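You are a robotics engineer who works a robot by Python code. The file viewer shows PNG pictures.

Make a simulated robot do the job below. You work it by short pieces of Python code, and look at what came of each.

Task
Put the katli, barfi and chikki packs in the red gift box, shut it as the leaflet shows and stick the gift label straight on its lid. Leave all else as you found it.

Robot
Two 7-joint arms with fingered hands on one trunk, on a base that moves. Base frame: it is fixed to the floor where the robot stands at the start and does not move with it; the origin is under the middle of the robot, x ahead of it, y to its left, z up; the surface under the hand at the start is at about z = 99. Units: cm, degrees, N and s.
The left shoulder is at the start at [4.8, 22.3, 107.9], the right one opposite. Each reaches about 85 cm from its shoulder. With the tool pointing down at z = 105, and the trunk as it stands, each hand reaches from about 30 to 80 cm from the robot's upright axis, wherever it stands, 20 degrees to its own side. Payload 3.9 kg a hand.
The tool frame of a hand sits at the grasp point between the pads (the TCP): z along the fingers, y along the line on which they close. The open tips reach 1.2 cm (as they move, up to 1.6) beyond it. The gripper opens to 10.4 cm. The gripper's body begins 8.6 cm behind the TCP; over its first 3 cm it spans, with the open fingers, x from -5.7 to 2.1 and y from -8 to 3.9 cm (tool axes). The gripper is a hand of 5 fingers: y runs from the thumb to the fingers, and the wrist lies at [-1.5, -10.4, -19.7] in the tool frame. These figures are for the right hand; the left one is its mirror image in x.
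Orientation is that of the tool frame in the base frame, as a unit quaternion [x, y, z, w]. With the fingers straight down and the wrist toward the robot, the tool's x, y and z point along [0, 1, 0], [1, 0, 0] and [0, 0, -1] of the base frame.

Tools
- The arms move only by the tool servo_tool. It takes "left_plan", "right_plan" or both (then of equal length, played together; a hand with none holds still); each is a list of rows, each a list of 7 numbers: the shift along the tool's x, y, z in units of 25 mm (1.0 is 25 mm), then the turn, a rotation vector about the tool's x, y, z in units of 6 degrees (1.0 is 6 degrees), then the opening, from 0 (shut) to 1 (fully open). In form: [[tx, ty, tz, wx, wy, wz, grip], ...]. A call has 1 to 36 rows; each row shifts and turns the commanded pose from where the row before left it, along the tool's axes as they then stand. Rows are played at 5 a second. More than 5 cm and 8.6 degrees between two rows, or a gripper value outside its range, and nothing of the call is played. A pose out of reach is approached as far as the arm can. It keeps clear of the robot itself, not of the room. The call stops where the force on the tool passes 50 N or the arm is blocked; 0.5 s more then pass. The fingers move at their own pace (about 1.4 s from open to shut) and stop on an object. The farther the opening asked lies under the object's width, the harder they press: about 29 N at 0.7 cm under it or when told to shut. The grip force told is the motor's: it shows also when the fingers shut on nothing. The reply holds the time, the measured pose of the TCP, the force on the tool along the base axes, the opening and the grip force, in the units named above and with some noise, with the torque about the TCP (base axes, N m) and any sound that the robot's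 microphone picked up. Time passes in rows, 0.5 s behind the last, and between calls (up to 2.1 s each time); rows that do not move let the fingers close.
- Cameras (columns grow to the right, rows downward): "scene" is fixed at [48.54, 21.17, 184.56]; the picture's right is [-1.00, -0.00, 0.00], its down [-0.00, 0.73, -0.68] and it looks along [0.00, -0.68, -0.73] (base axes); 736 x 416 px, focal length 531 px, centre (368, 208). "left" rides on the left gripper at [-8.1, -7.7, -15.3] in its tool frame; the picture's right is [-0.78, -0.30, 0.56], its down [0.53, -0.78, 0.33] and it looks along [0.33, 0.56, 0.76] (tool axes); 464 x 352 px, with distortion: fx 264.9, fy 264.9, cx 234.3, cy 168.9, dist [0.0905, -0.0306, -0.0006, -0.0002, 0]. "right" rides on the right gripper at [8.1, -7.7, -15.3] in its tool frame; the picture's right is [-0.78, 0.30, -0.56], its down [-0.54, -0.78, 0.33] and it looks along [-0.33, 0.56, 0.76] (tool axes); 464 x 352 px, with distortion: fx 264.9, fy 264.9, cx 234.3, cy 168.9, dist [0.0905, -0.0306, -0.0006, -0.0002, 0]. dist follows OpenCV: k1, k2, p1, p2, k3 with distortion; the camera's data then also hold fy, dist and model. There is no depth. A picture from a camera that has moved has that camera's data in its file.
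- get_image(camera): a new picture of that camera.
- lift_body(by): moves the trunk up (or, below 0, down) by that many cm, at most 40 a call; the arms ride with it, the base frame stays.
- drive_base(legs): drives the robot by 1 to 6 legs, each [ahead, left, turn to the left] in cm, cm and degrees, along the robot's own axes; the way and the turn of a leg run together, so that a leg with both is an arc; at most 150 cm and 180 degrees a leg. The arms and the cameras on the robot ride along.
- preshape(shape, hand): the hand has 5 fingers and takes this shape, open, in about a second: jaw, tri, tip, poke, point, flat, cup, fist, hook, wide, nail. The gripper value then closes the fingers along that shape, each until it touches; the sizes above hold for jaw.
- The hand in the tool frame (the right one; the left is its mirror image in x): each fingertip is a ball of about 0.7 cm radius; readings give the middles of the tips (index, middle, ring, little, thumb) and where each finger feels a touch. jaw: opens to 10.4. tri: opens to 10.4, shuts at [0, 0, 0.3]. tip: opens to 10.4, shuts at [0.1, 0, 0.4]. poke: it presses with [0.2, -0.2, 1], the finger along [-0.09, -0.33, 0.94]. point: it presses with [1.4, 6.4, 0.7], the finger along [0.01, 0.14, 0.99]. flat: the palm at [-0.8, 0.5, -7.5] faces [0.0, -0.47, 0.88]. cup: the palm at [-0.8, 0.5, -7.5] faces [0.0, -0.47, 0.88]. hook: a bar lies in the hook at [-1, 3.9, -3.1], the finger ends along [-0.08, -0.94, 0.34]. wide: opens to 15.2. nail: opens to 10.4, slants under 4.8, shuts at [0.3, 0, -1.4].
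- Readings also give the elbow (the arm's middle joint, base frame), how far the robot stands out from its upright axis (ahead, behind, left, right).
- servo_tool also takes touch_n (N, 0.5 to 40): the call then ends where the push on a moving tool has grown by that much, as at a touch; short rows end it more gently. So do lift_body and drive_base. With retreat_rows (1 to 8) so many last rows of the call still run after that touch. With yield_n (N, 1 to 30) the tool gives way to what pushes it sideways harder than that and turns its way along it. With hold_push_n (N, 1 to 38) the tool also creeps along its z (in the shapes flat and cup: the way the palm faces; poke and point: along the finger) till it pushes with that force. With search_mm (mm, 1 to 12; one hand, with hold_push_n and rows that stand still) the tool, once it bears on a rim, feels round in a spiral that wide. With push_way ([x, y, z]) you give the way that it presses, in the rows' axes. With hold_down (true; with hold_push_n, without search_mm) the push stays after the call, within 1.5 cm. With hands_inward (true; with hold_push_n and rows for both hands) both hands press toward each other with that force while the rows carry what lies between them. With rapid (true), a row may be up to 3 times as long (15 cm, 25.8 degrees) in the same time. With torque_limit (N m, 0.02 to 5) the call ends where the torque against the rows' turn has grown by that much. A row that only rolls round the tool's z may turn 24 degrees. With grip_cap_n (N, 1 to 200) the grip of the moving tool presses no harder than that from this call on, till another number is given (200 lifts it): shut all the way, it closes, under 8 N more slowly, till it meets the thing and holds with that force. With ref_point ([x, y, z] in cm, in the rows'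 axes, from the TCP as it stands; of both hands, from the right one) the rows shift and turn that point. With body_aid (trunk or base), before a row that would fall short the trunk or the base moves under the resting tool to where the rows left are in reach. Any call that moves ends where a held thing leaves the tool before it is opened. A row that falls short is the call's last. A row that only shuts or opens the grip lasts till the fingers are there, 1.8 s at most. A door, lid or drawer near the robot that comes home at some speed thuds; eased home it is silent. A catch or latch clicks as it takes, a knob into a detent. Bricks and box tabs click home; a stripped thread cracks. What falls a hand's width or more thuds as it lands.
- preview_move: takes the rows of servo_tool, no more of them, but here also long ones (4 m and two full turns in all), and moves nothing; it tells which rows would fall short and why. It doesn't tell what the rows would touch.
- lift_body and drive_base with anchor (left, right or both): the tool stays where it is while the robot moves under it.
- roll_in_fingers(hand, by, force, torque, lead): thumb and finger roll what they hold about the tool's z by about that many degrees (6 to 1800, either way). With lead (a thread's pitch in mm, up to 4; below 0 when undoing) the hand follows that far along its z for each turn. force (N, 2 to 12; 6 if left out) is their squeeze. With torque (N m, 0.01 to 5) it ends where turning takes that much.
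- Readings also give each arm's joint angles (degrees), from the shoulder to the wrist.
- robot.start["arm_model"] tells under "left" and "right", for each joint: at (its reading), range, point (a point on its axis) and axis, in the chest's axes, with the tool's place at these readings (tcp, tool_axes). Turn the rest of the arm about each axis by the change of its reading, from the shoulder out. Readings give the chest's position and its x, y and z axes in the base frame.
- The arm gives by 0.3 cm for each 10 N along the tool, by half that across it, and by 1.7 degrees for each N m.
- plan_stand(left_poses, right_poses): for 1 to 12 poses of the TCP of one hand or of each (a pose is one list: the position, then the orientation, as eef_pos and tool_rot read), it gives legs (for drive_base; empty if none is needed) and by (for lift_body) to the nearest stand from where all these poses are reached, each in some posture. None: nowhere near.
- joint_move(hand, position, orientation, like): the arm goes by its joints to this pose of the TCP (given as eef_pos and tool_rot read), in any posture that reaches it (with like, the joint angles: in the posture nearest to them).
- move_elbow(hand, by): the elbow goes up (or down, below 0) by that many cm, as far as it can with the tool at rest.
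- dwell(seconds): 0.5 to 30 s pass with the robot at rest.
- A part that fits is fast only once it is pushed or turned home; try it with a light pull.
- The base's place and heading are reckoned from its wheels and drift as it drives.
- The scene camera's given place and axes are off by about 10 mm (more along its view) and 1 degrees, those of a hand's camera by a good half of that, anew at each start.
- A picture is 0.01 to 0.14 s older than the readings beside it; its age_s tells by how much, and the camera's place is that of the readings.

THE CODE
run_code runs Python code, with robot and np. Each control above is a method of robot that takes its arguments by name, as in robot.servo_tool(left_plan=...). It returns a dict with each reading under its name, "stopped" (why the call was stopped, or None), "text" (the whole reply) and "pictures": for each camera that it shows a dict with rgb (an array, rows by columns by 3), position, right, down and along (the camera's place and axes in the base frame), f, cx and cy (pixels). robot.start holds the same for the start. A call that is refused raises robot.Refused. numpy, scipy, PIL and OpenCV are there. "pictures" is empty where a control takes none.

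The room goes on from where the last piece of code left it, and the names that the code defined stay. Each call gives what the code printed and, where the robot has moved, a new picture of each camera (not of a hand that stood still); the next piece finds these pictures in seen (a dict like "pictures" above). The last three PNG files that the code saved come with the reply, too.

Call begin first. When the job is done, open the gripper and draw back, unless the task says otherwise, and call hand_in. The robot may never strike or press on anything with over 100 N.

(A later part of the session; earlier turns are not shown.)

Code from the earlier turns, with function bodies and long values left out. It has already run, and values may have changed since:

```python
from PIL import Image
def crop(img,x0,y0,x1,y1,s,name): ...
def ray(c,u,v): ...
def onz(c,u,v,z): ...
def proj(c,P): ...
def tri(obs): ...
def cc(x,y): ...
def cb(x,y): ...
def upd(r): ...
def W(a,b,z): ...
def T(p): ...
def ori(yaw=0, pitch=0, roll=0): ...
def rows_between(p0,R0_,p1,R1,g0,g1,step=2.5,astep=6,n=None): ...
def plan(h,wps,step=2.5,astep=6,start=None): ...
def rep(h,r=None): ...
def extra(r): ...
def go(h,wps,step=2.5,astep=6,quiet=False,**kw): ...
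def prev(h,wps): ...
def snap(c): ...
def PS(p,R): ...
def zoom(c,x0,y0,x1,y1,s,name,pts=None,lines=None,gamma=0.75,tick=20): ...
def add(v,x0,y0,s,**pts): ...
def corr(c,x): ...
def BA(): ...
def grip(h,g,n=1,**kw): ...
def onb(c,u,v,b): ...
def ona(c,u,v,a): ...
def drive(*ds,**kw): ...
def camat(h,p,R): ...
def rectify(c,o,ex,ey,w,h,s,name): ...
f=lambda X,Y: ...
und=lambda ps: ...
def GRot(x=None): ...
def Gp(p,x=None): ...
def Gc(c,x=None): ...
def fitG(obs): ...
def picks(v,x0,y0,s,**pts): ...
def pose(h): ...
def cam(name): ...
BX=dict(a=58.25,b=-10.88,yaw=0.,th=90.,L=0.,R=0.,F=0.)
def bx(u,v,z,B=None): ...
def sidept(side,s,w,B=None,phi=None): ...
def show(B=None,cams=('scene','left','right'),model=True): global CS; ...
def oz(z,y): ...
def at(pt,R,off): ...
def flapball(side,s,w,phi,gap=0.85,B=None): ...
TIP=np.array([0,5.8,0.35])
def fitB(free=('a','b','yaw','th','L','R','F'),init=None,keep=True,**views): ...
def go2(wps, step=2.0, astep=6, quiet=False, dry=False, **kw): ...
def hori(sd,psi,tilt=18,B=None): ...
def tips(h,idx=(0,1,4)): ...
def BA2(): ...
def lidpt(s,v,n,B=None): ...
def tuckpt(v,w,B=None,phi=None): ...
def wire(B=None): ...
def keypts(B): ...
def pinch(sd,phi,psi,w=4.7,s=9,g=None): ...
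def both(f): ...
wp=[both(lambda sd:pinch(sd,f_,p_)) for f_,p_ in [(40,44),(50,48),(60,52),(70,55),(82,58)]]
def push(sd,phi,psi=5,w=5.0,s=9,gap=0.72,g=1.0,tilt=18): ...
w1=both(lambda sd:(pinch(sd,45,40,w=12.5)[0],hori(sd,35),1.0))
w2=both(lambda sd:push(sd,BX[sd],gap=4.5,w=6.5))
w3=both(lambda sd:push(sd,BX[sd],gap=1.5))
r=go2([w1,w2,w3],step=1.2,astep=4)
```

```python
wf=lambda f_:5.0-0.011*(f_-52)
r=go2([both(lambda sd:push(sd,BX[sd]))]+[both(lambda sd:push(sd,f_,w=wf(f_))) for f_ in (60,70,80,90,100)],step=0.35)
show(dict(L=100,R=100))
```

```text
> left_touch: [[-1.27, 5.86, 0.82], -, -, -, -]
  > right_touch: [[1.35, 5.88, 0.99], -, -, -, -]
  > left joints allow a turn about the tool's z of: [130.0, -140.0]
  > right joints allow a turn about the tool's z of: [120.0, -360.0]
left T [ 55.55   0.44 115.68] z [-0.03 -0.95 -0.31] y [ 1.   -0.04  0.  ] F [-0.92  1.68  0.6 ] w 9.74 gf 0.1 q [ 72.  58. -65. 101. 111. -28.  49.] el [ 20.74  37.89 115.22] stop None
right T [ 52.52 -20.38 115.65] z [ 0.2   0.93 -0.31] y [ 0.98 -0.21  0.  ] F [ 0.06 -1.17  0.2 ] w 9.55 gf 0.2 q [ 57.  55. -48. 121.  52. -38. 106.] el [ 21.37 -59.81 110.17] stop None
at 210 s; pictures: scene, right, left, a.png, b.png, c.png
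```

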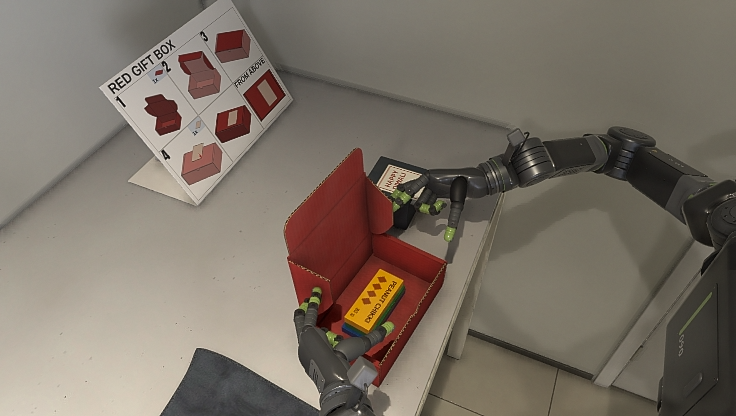

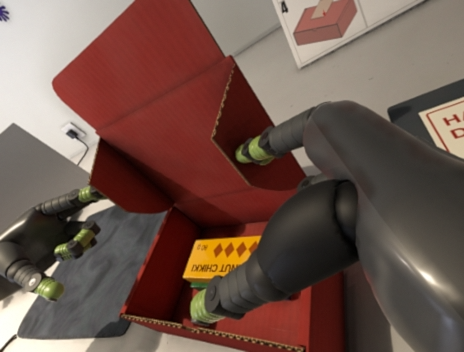

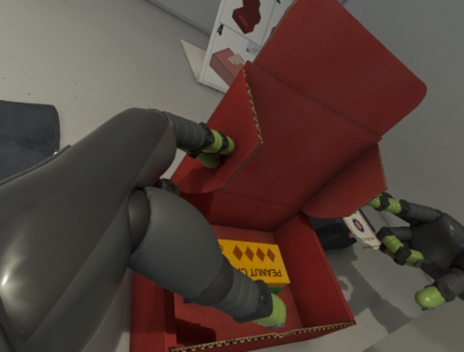

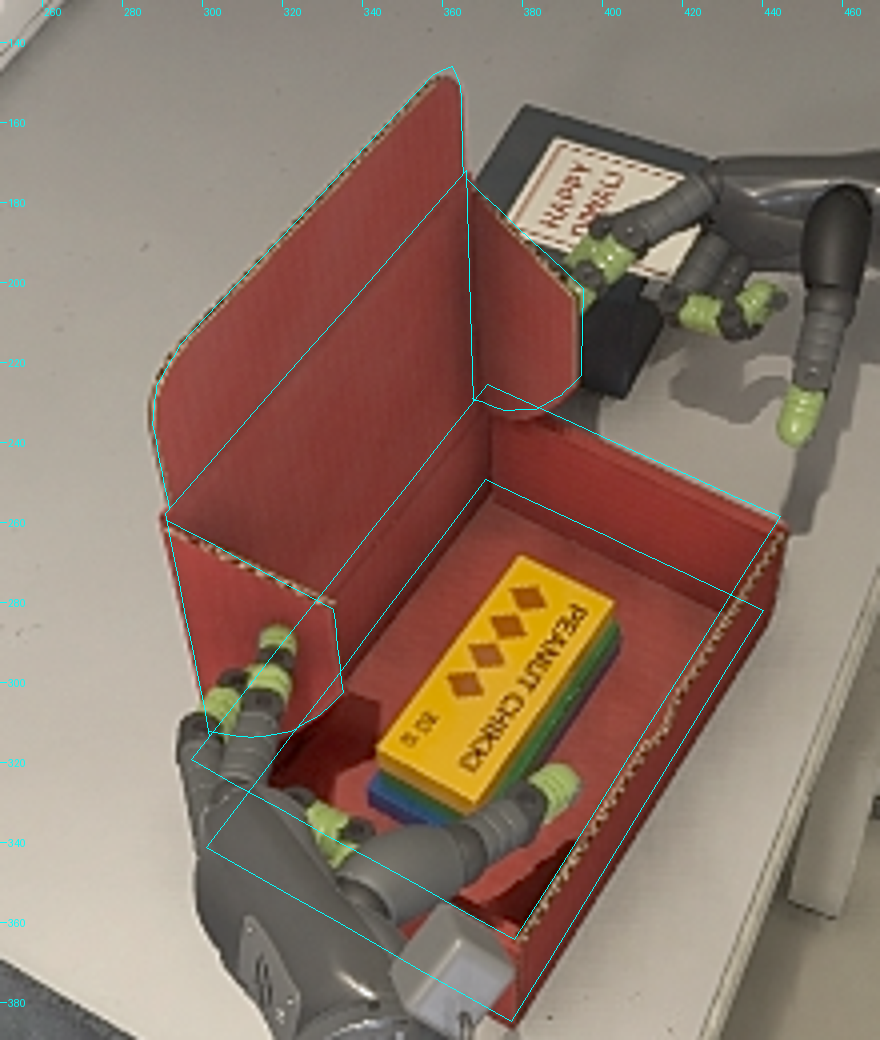

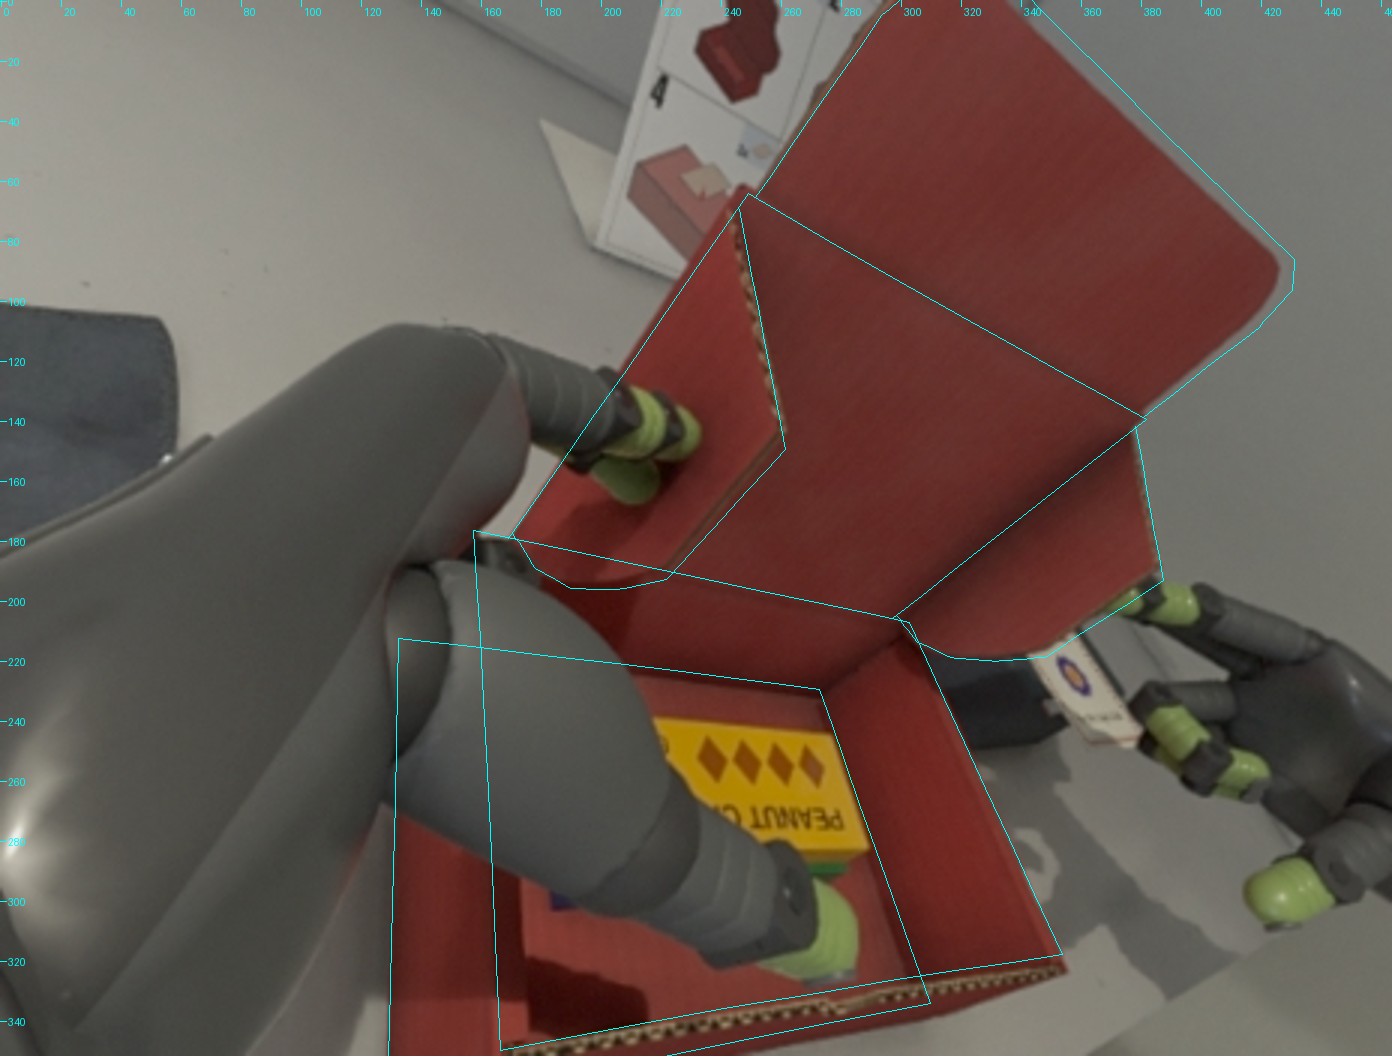

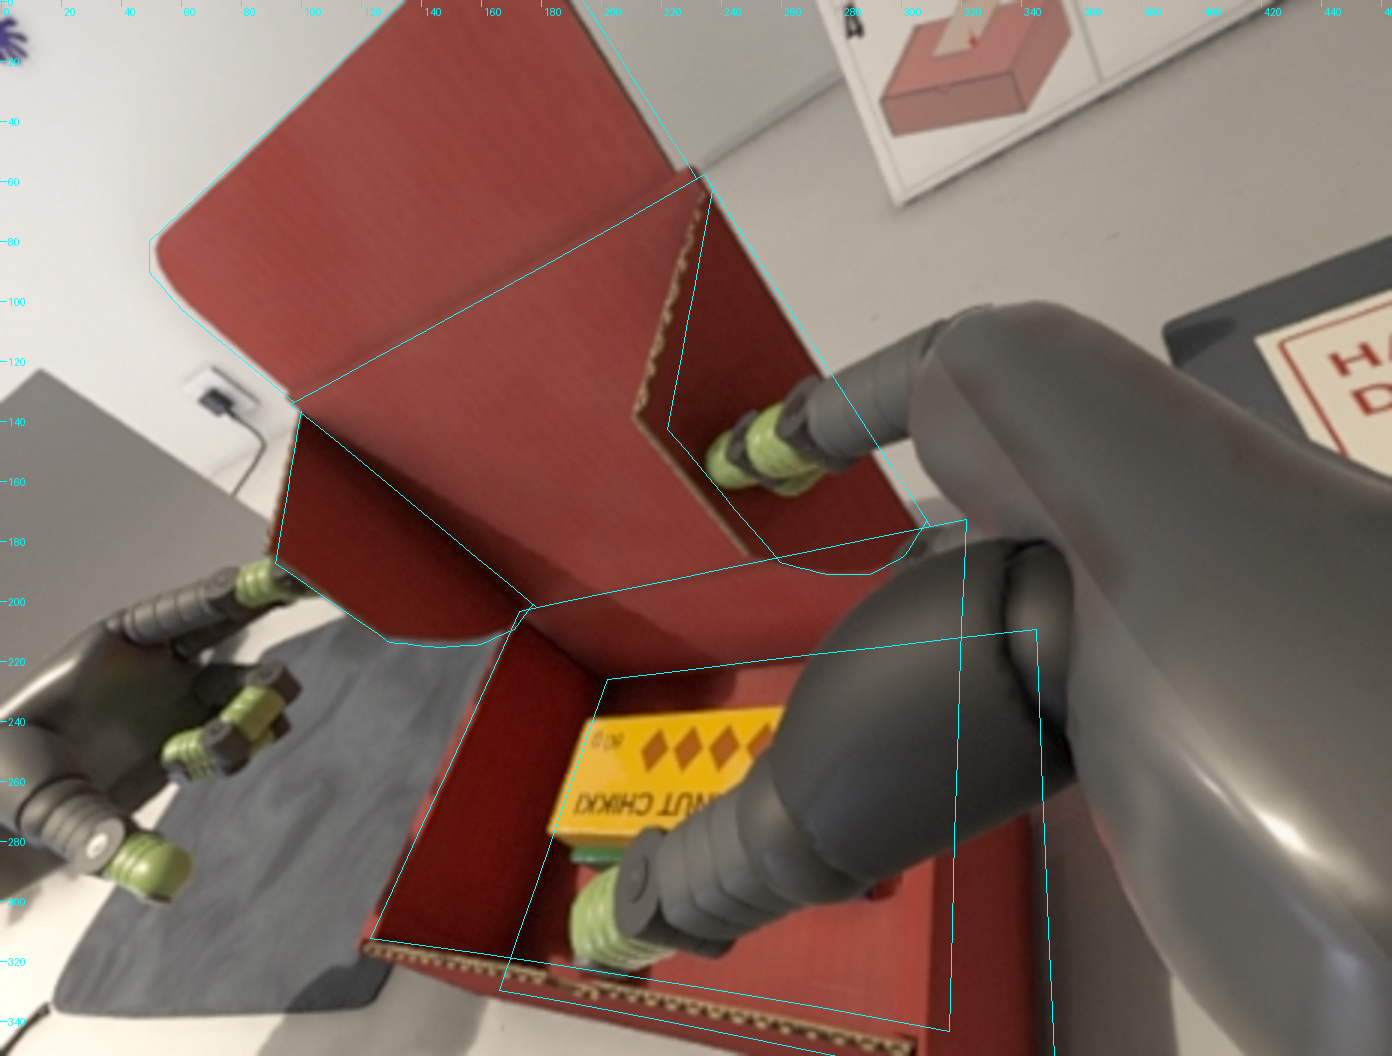

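```python
r=go2([both(lambda sd:push(sd,f_,w=wf(f_)+0.1)) for f_ in (108,116,124,133)],step=0.35)
r=upd(robot.dwell(seconds=1.5))
show(dict(L=133,R=133),cams=('scene',))
Image.open('a.png').save('d.png')
r=go2([both(lambda sd:push(sd,f_,w=wf(f_)+0.1)) for f_ in (120,105,90,80)],step=0.5)
show(dict(L=100,R=100))
```

```text
> left_touch: [[-1.31, 6.19, 0.83], -, -, -, -]
  > right_touch: [[1.34, 6.46, 0.79], -, -, -, -]
  > left joints allow a turn about the tool's z of: [130.0, -150.0]
  > right joints allow a turn about the tool's z of: [120.0, -360.0]
left T [ 55.97  -2.14 115.36] z [-0.03 -0.95 -0.31] y [ 1.   -0.03 -0.  ] F [-0.13  1.35  1.  ] w 9.54 gf 0.1 q [ 74.  56. -68. 101. 105. -26.  56.] el [ 22.41  36.58 115.33] stop None
right T [ 54.17 -18.31 115.48] z [ 0.19  0.93 -0.3 ] y [ 0.98 -0.2  -0.01] F [-0.38 -1.68 -0.2 ] w 9.61 gf 0.0 q [ 58.  49. -49. 117.  50. -40. 106.] el [ 23.49 -57.9  109.54] stop None
  > left joints allow a turn about the tool's z of: [130.0, -140.0]
  > right joints allow a turn about the tool's z of: [150.0, -360.0]
left T [ 55.46   1.76 115.76] z [-0.04 -0.95 -0.31] y [ 1.   -0.04  0.  ] F [ 0.22 -0.02 -0.8 ] w 9.78 gf 0.0 q [ 71.  60. -63. 100. 116. -30.  44.] el [ 20.26  37.91 115.12] stop None
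right T [ 52.42 -21.75 115.56] z [ 0.2   0.93 -0.31] y [ 0.98 -0.21  0.  ] F [-0.23  0.55  0.3 ] w 9.7 gf 0.1 q [ 57.  57. -48. 120.  54. -37. 104.] el [ 20.63 -60.54 111.09] stop None
at 222 s; pictures: scene, right, left, a.png, b.png, c.png
```

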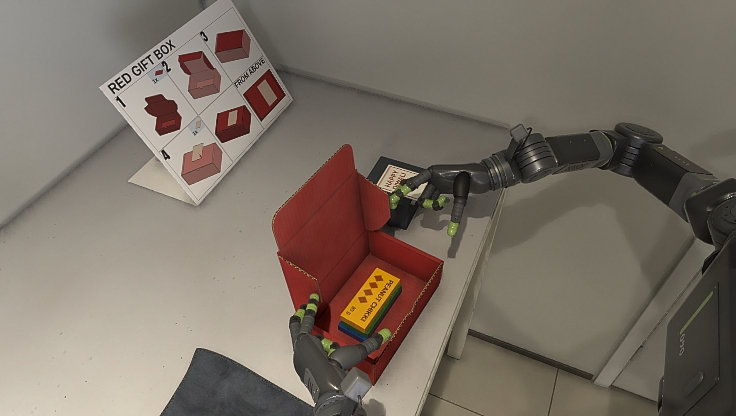

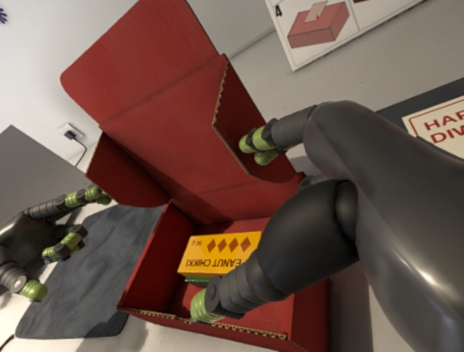

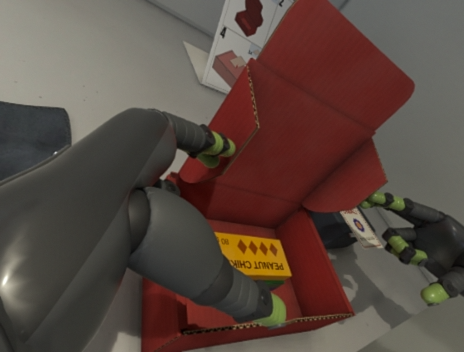

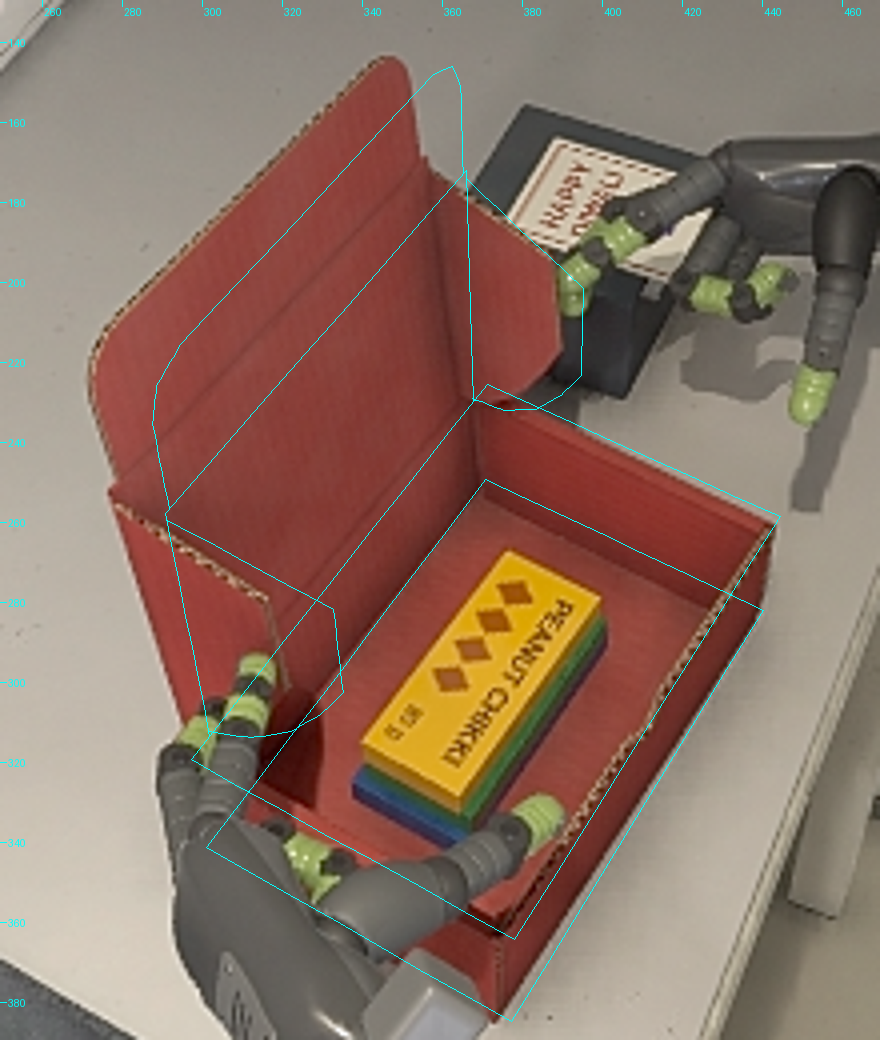

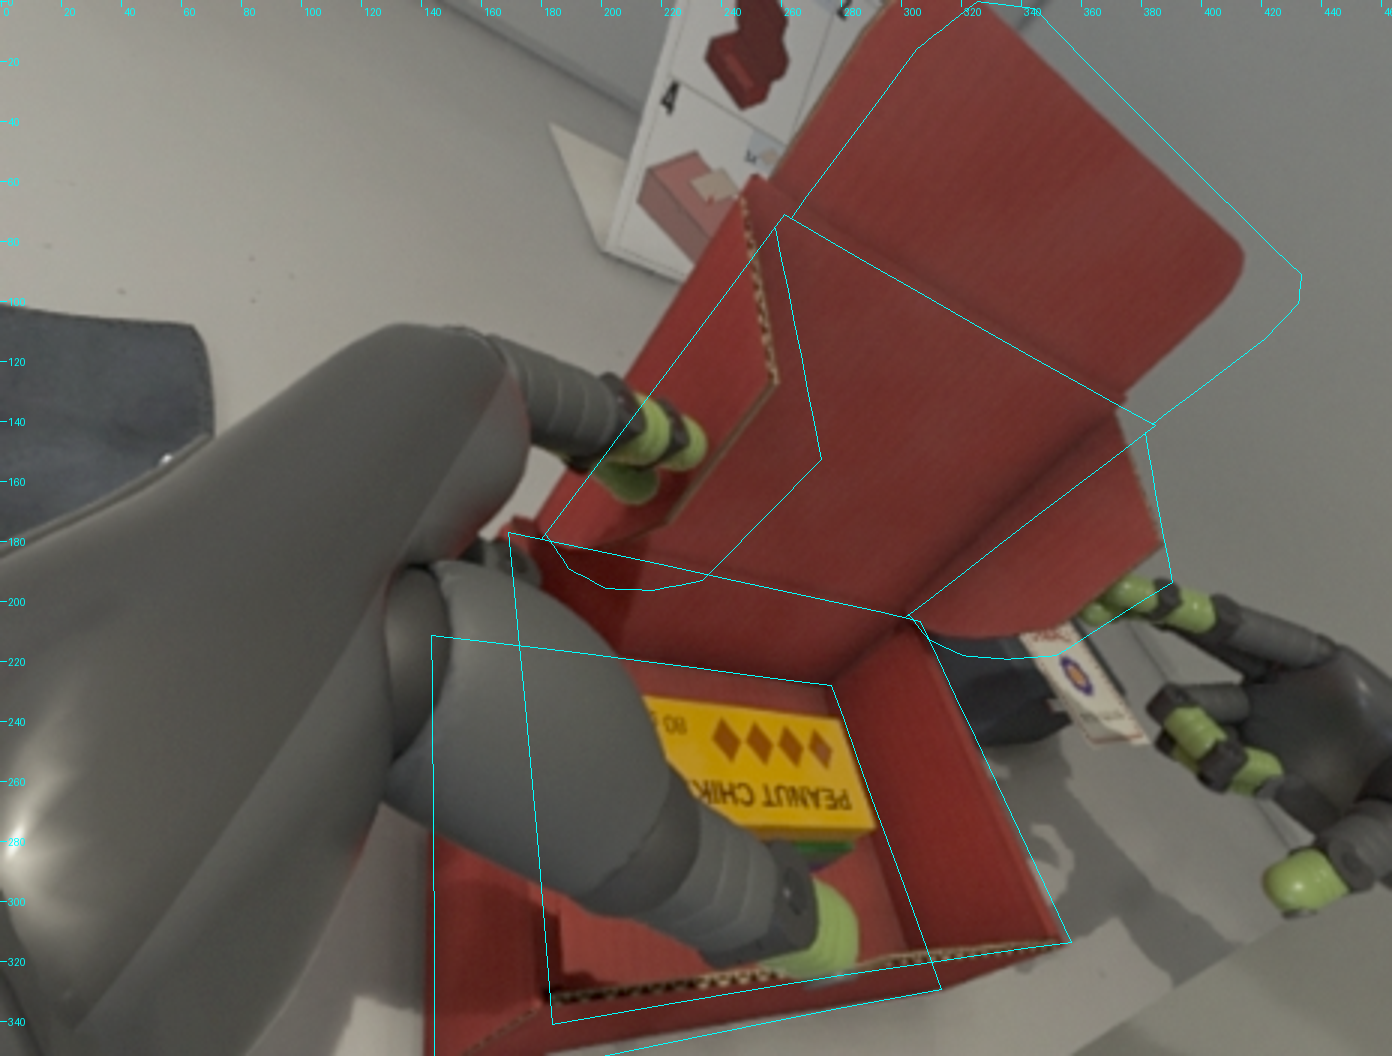

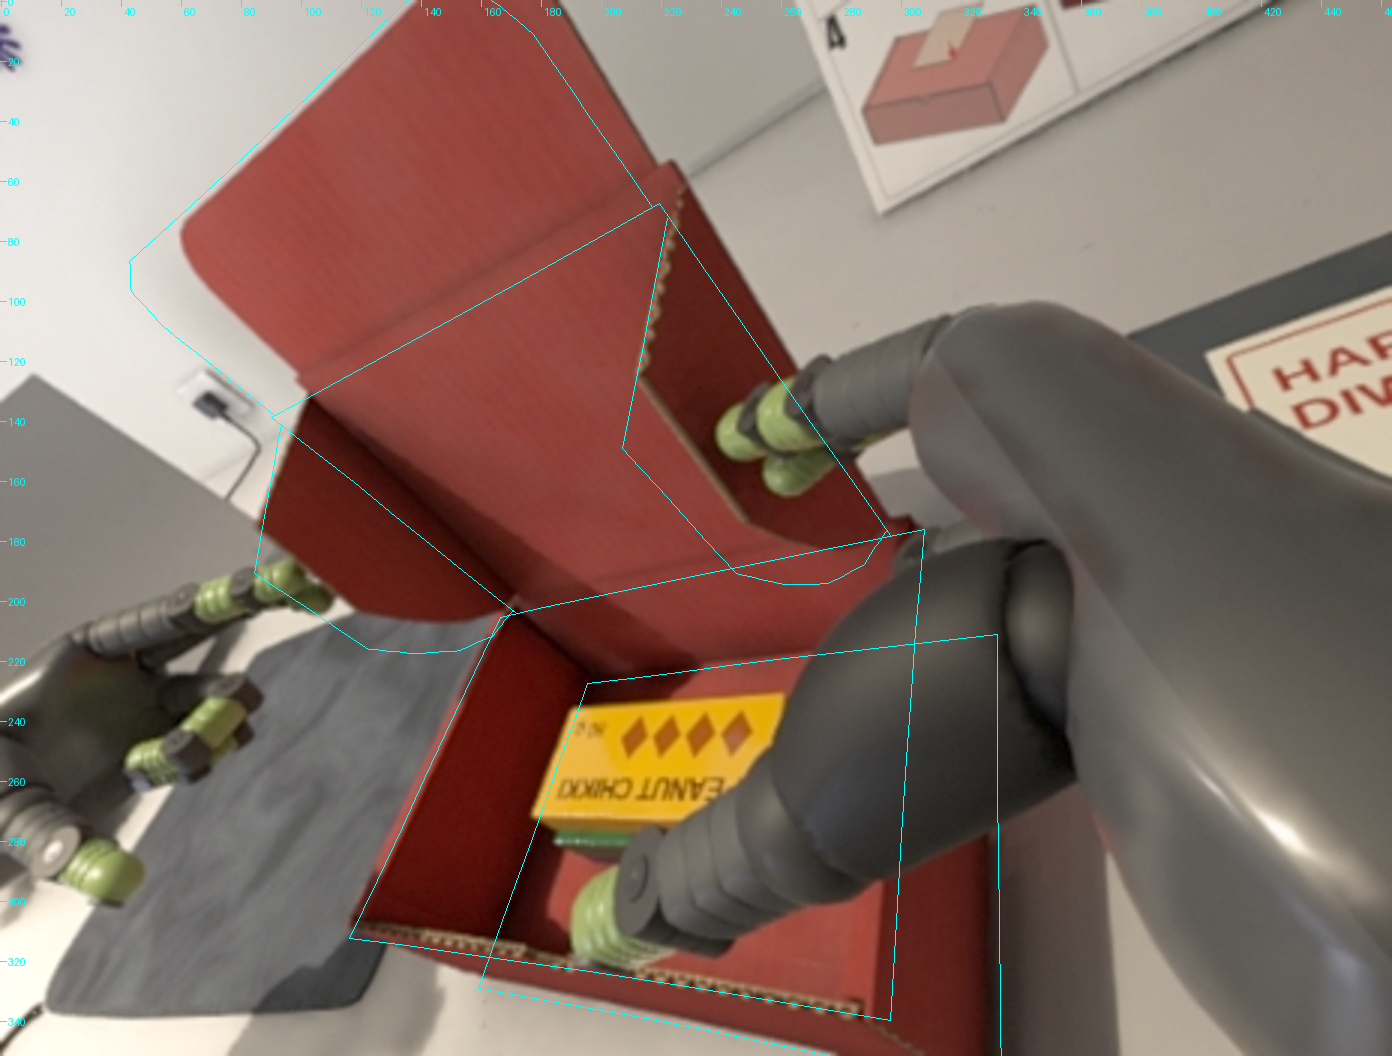

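```python
fitB(init=dict(L=93,R=93,th=97),scene=dict(FRt=(775,524),FLb=(496,1022),R1=(555,262),R2=(563,350),L1=(266,600),L2=(287,690),lidL=(108,491),lidR=(426,155)),
     left=dict(lidL=(753,174),L1=(777,382),L2=(668,524),R1=(1163,546),lidR=(1126,399),FRt=(1067,942)),
     right=dict(R1=(640,373),R2=(748,522),lidR=(674,159),lidL=(295,380),L1=(257,526)));
Image.open('d.png').save('a.png')
```

```text
{'a': 56.9, 'b': -10.1, 'yaw': -7.9, 'th': 98.5, 'L': 90.0, 'R': 93.5, 'F': 0.0} res [1.1 0.5 1.7 1.1 0.2 1.7 0.9 0.5 1.2 3.1 1.2 2.7 1.3 1.9 2.4 2.4 4.3 3.2 1.6]
at 222 s; pictures: a.png
```

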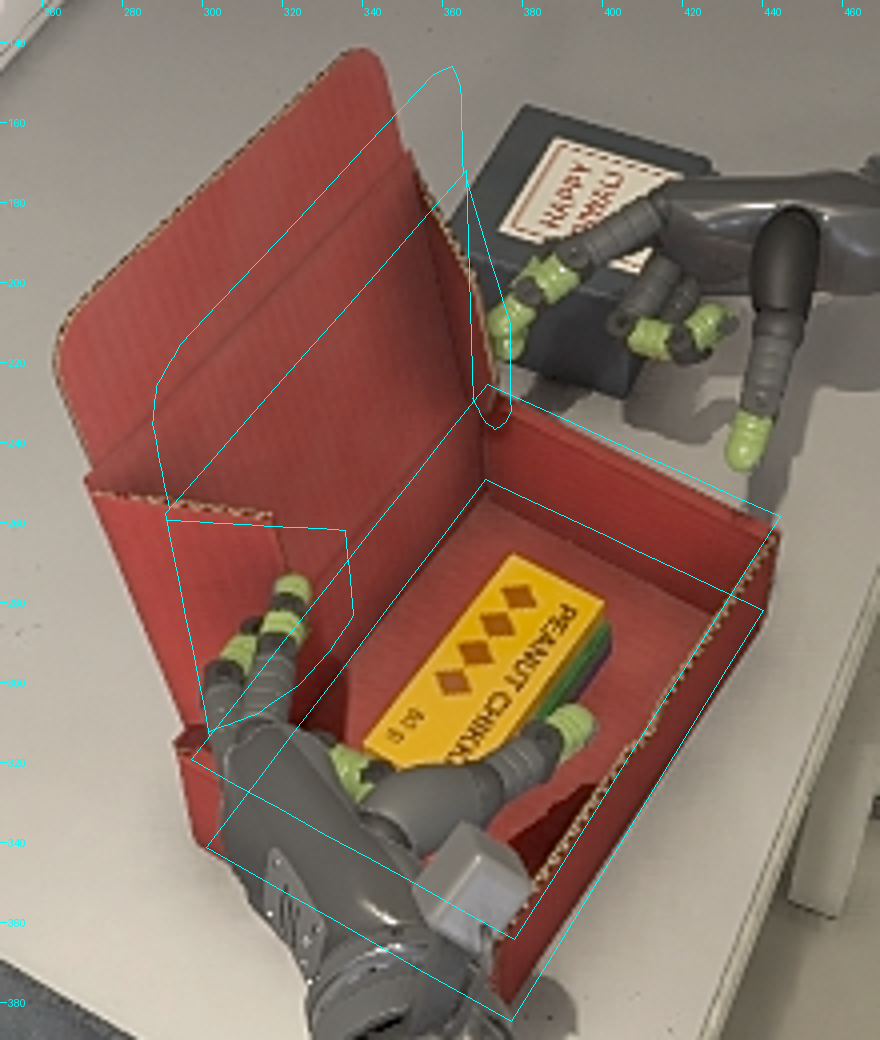

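```python
def pushB(sd,phi,th,w,**kw):
    old=BX['th'];BX['th']=th
    try: return push(sd,phi,w=w,**kw)
    finally: BX['th']=old
wp=[both(lambda sd:pushB(sd,80,98.5,4.5))]+[both(lambda sd:pushB(sd,f_,t_,w_)) for f_,t_,w_ in [(92,98.5,4.5),(105,99,4.4),(115,100,4.3),(125,101,4.3),(135,102,4.3)]]
r=go2(wp,step=0.35)
show(dict(L=135,R=135,th=102))
```

```text
> left_touch: [[-1.31, 6.41, 0.86], -, -, -, -]
  > right_touch: [[1.38, 6.52, 0.67], -, -, -, -]
  > left joints allow a turn about the tool's z of: [120.0, -130.0]
  > right joints allow a turn about the tool's z of: [150.0, -360.0]
left T [ 58.31  -2.22 116.08] z [-0.04 -0.95 -0.3 ] y [ 1.   -0.04  0.  ] F [-0.6  1.7  0. ] w 9.61 gf 0.0 q [ 74.  52. -66.  95. 110. -29.  49.] el [ 23.64  35.36 115.06] stop None
right T [ 56.14 -18.02 116.19] z [ 0.22  0.92 -0.31] y [ 0.97 -0.23  0.  ] F [-1.5 -2.9  1.1] w 9.68 gf 0.0 q [ 60.  46. -50. 114.  49. -42. 105.] el [ 25.17 -56.64 109.74] stop None
at 231 s; pictures: scene, right, left, a.png, b.png, c.png
```

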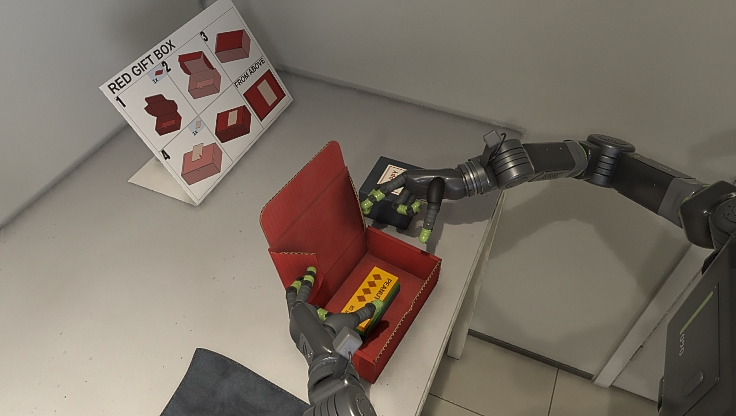

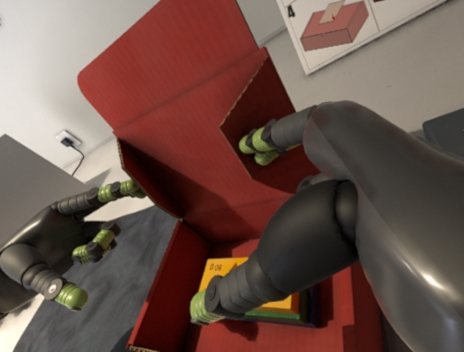

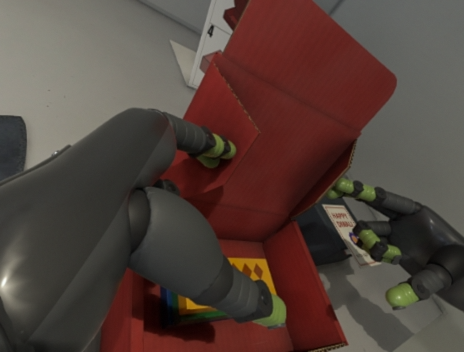

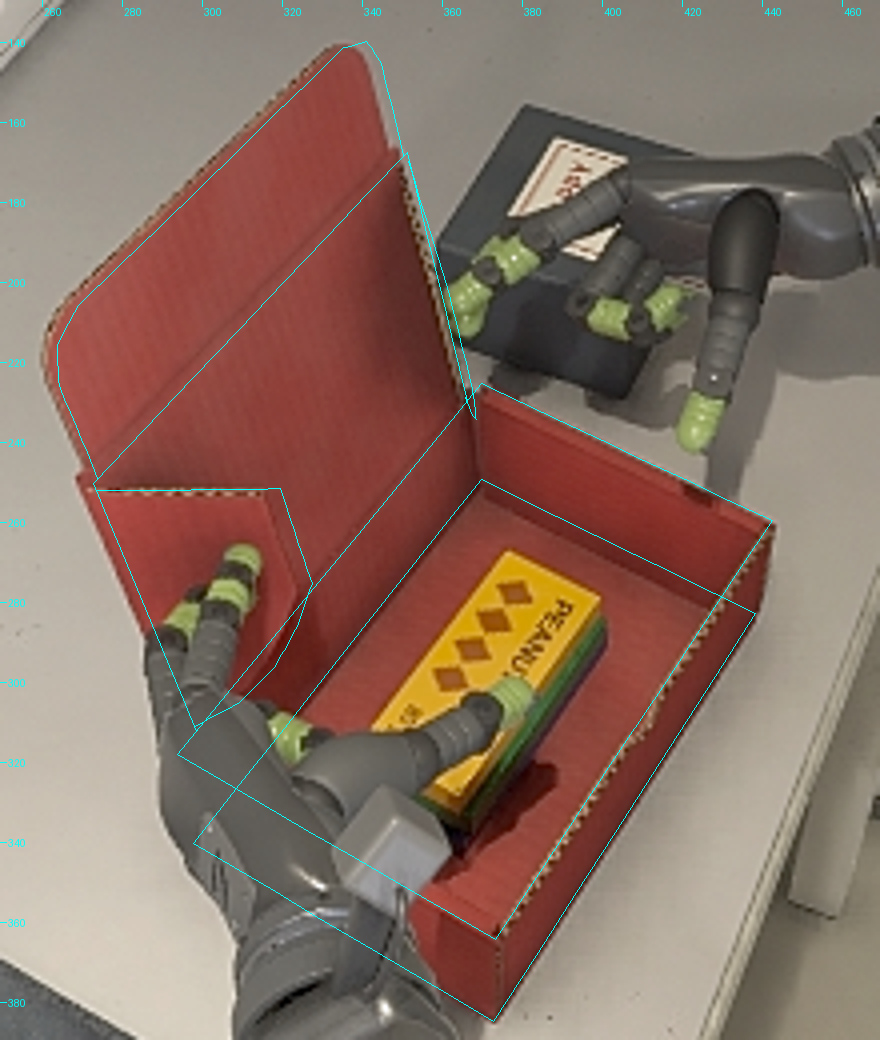

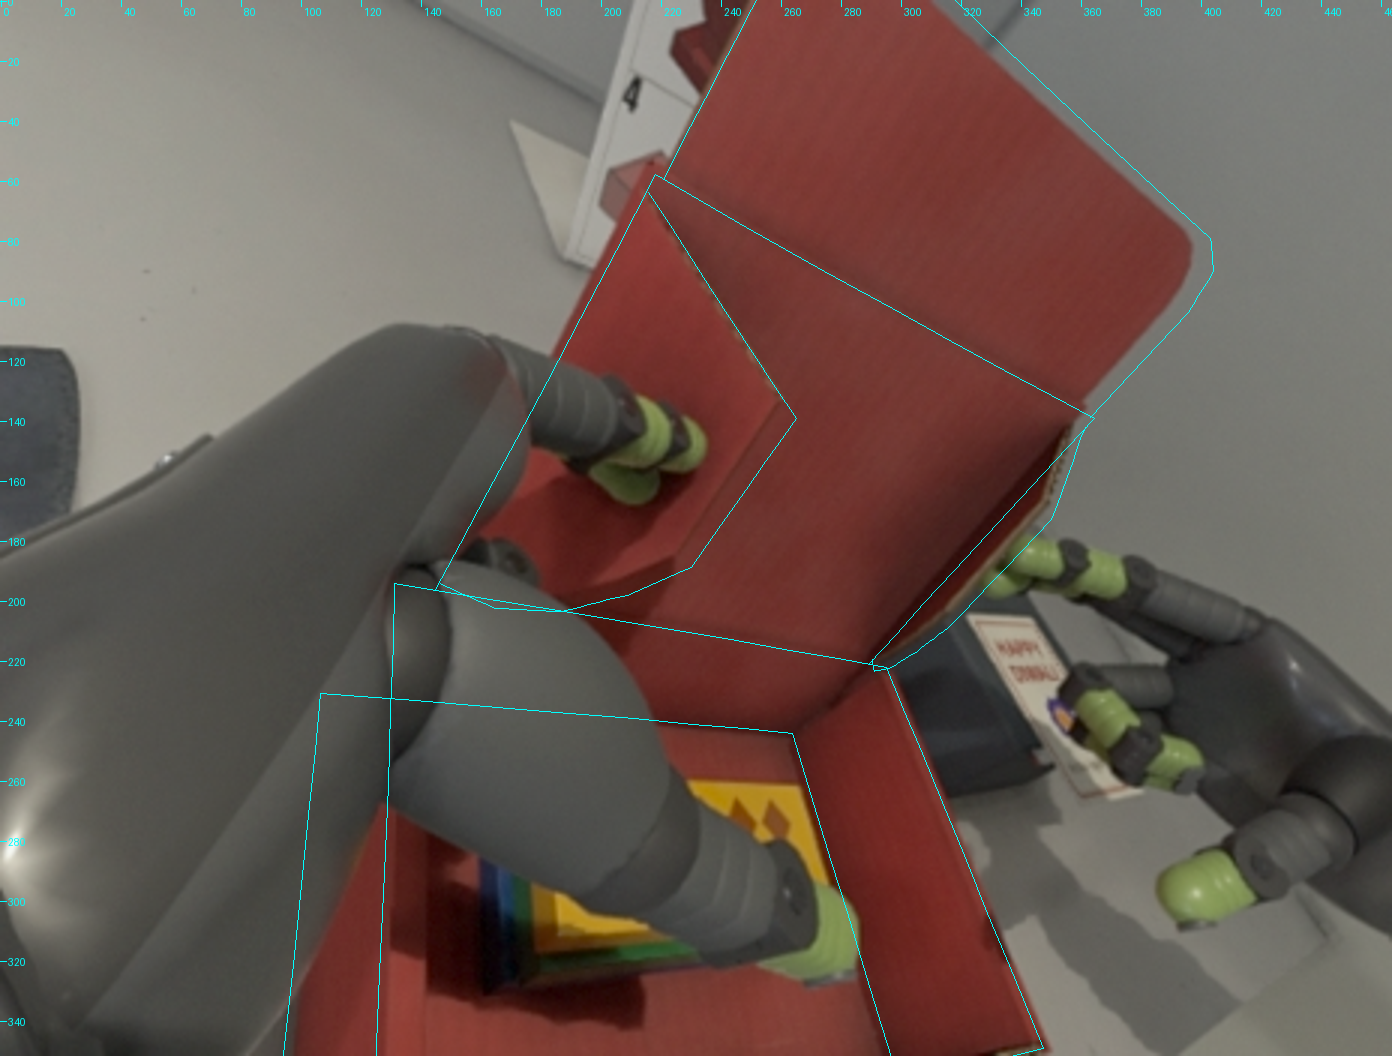

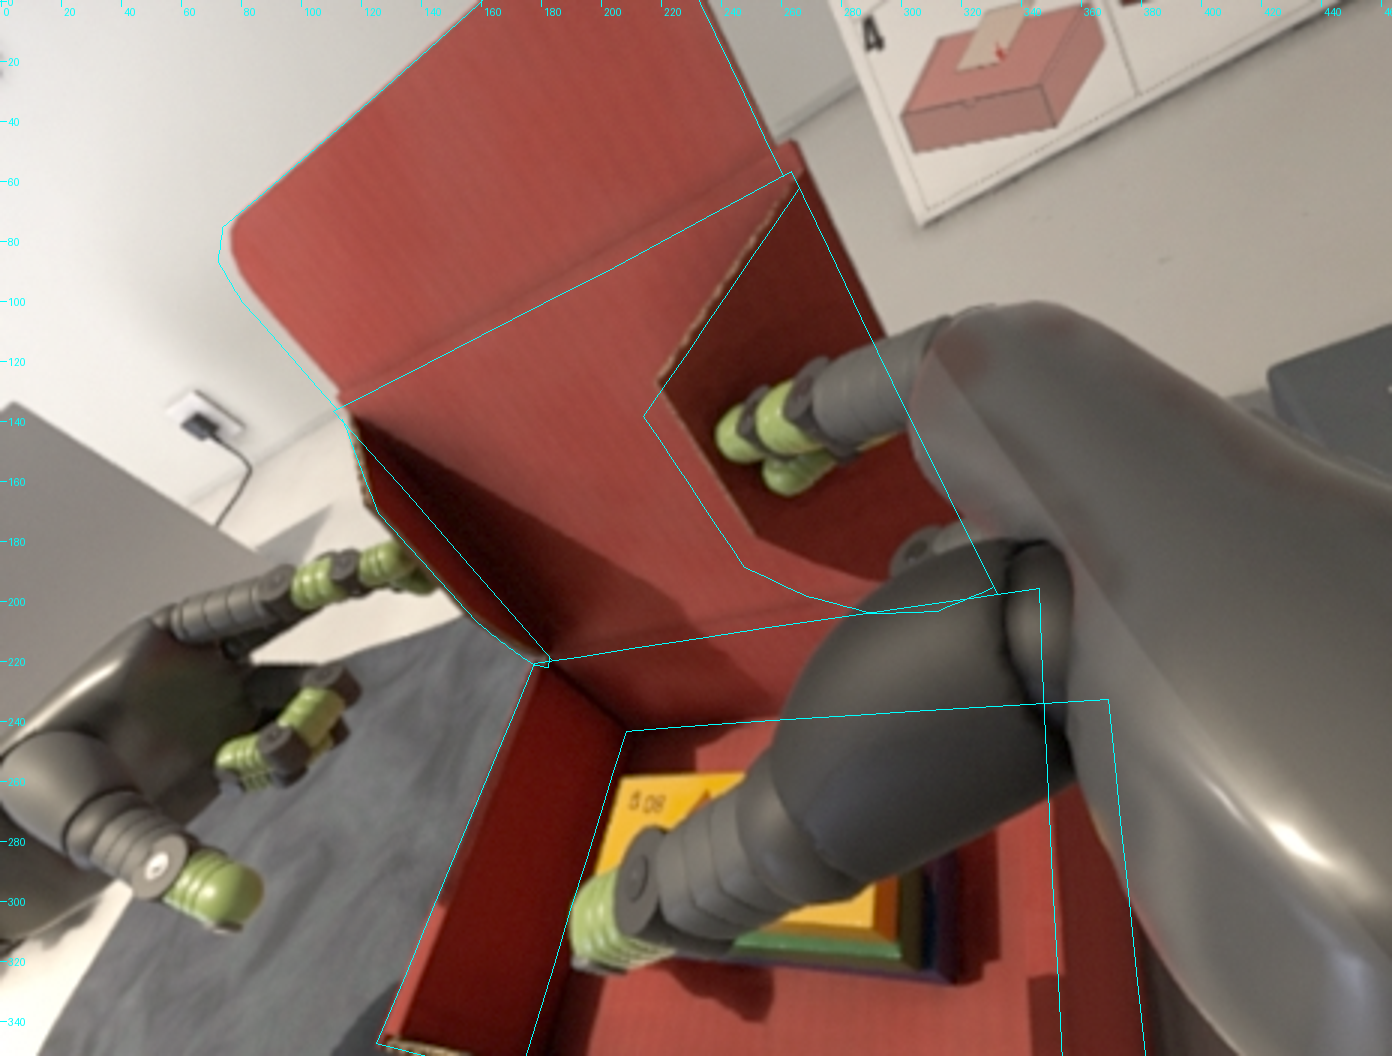

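```python
r=upd(robot.dwell(seconds=1.0))
wp=[both(lambda sd:pushB(sd,f_,t_,w_)) for f_,t_,w_ in [(120,101,4.3),(105,100,4.4),(90,99,4.5)]]
r=go2(wp,step=0.5,quiet=True)
r=go2([both(lambda sd:pushB(sd,90,95,5,gap=4))],step=1)
show(dict(L=102,R=102,th=99))
```

```text
> left joints allow a turn about the tool's z of: [110.0, -130.0]
  > right joints allow a turn about the tool's z of: [150.0, -360.0]
left T [ 56.64   4.53 116.07] z [-0.05 -0.95 -0.31] y [ 1.   -0.06 -0.  ] F [ 0.43 -0.25  0.9 ] w 9.61 gf 0.1 q [ 68.  59. -58.  94. 122. -36.  36.] el [ 20.28  37.6  114.5 ] stop None
right T [ 52.46 -24.09 115.87] z [ 0.21  0.93 -0.3 ] y [ 0.97 -0.22  0.  ] F [ 0.38 -0.38 -0.1 ] w 9.55 gf 0.1 q [ 56.  61. -48. 120.  58. -34. 102.] el [ 18.85 -62.03 112.12] stop None
at 240 s; pictures: scene, right, left, a.png, b.png, c.png
```

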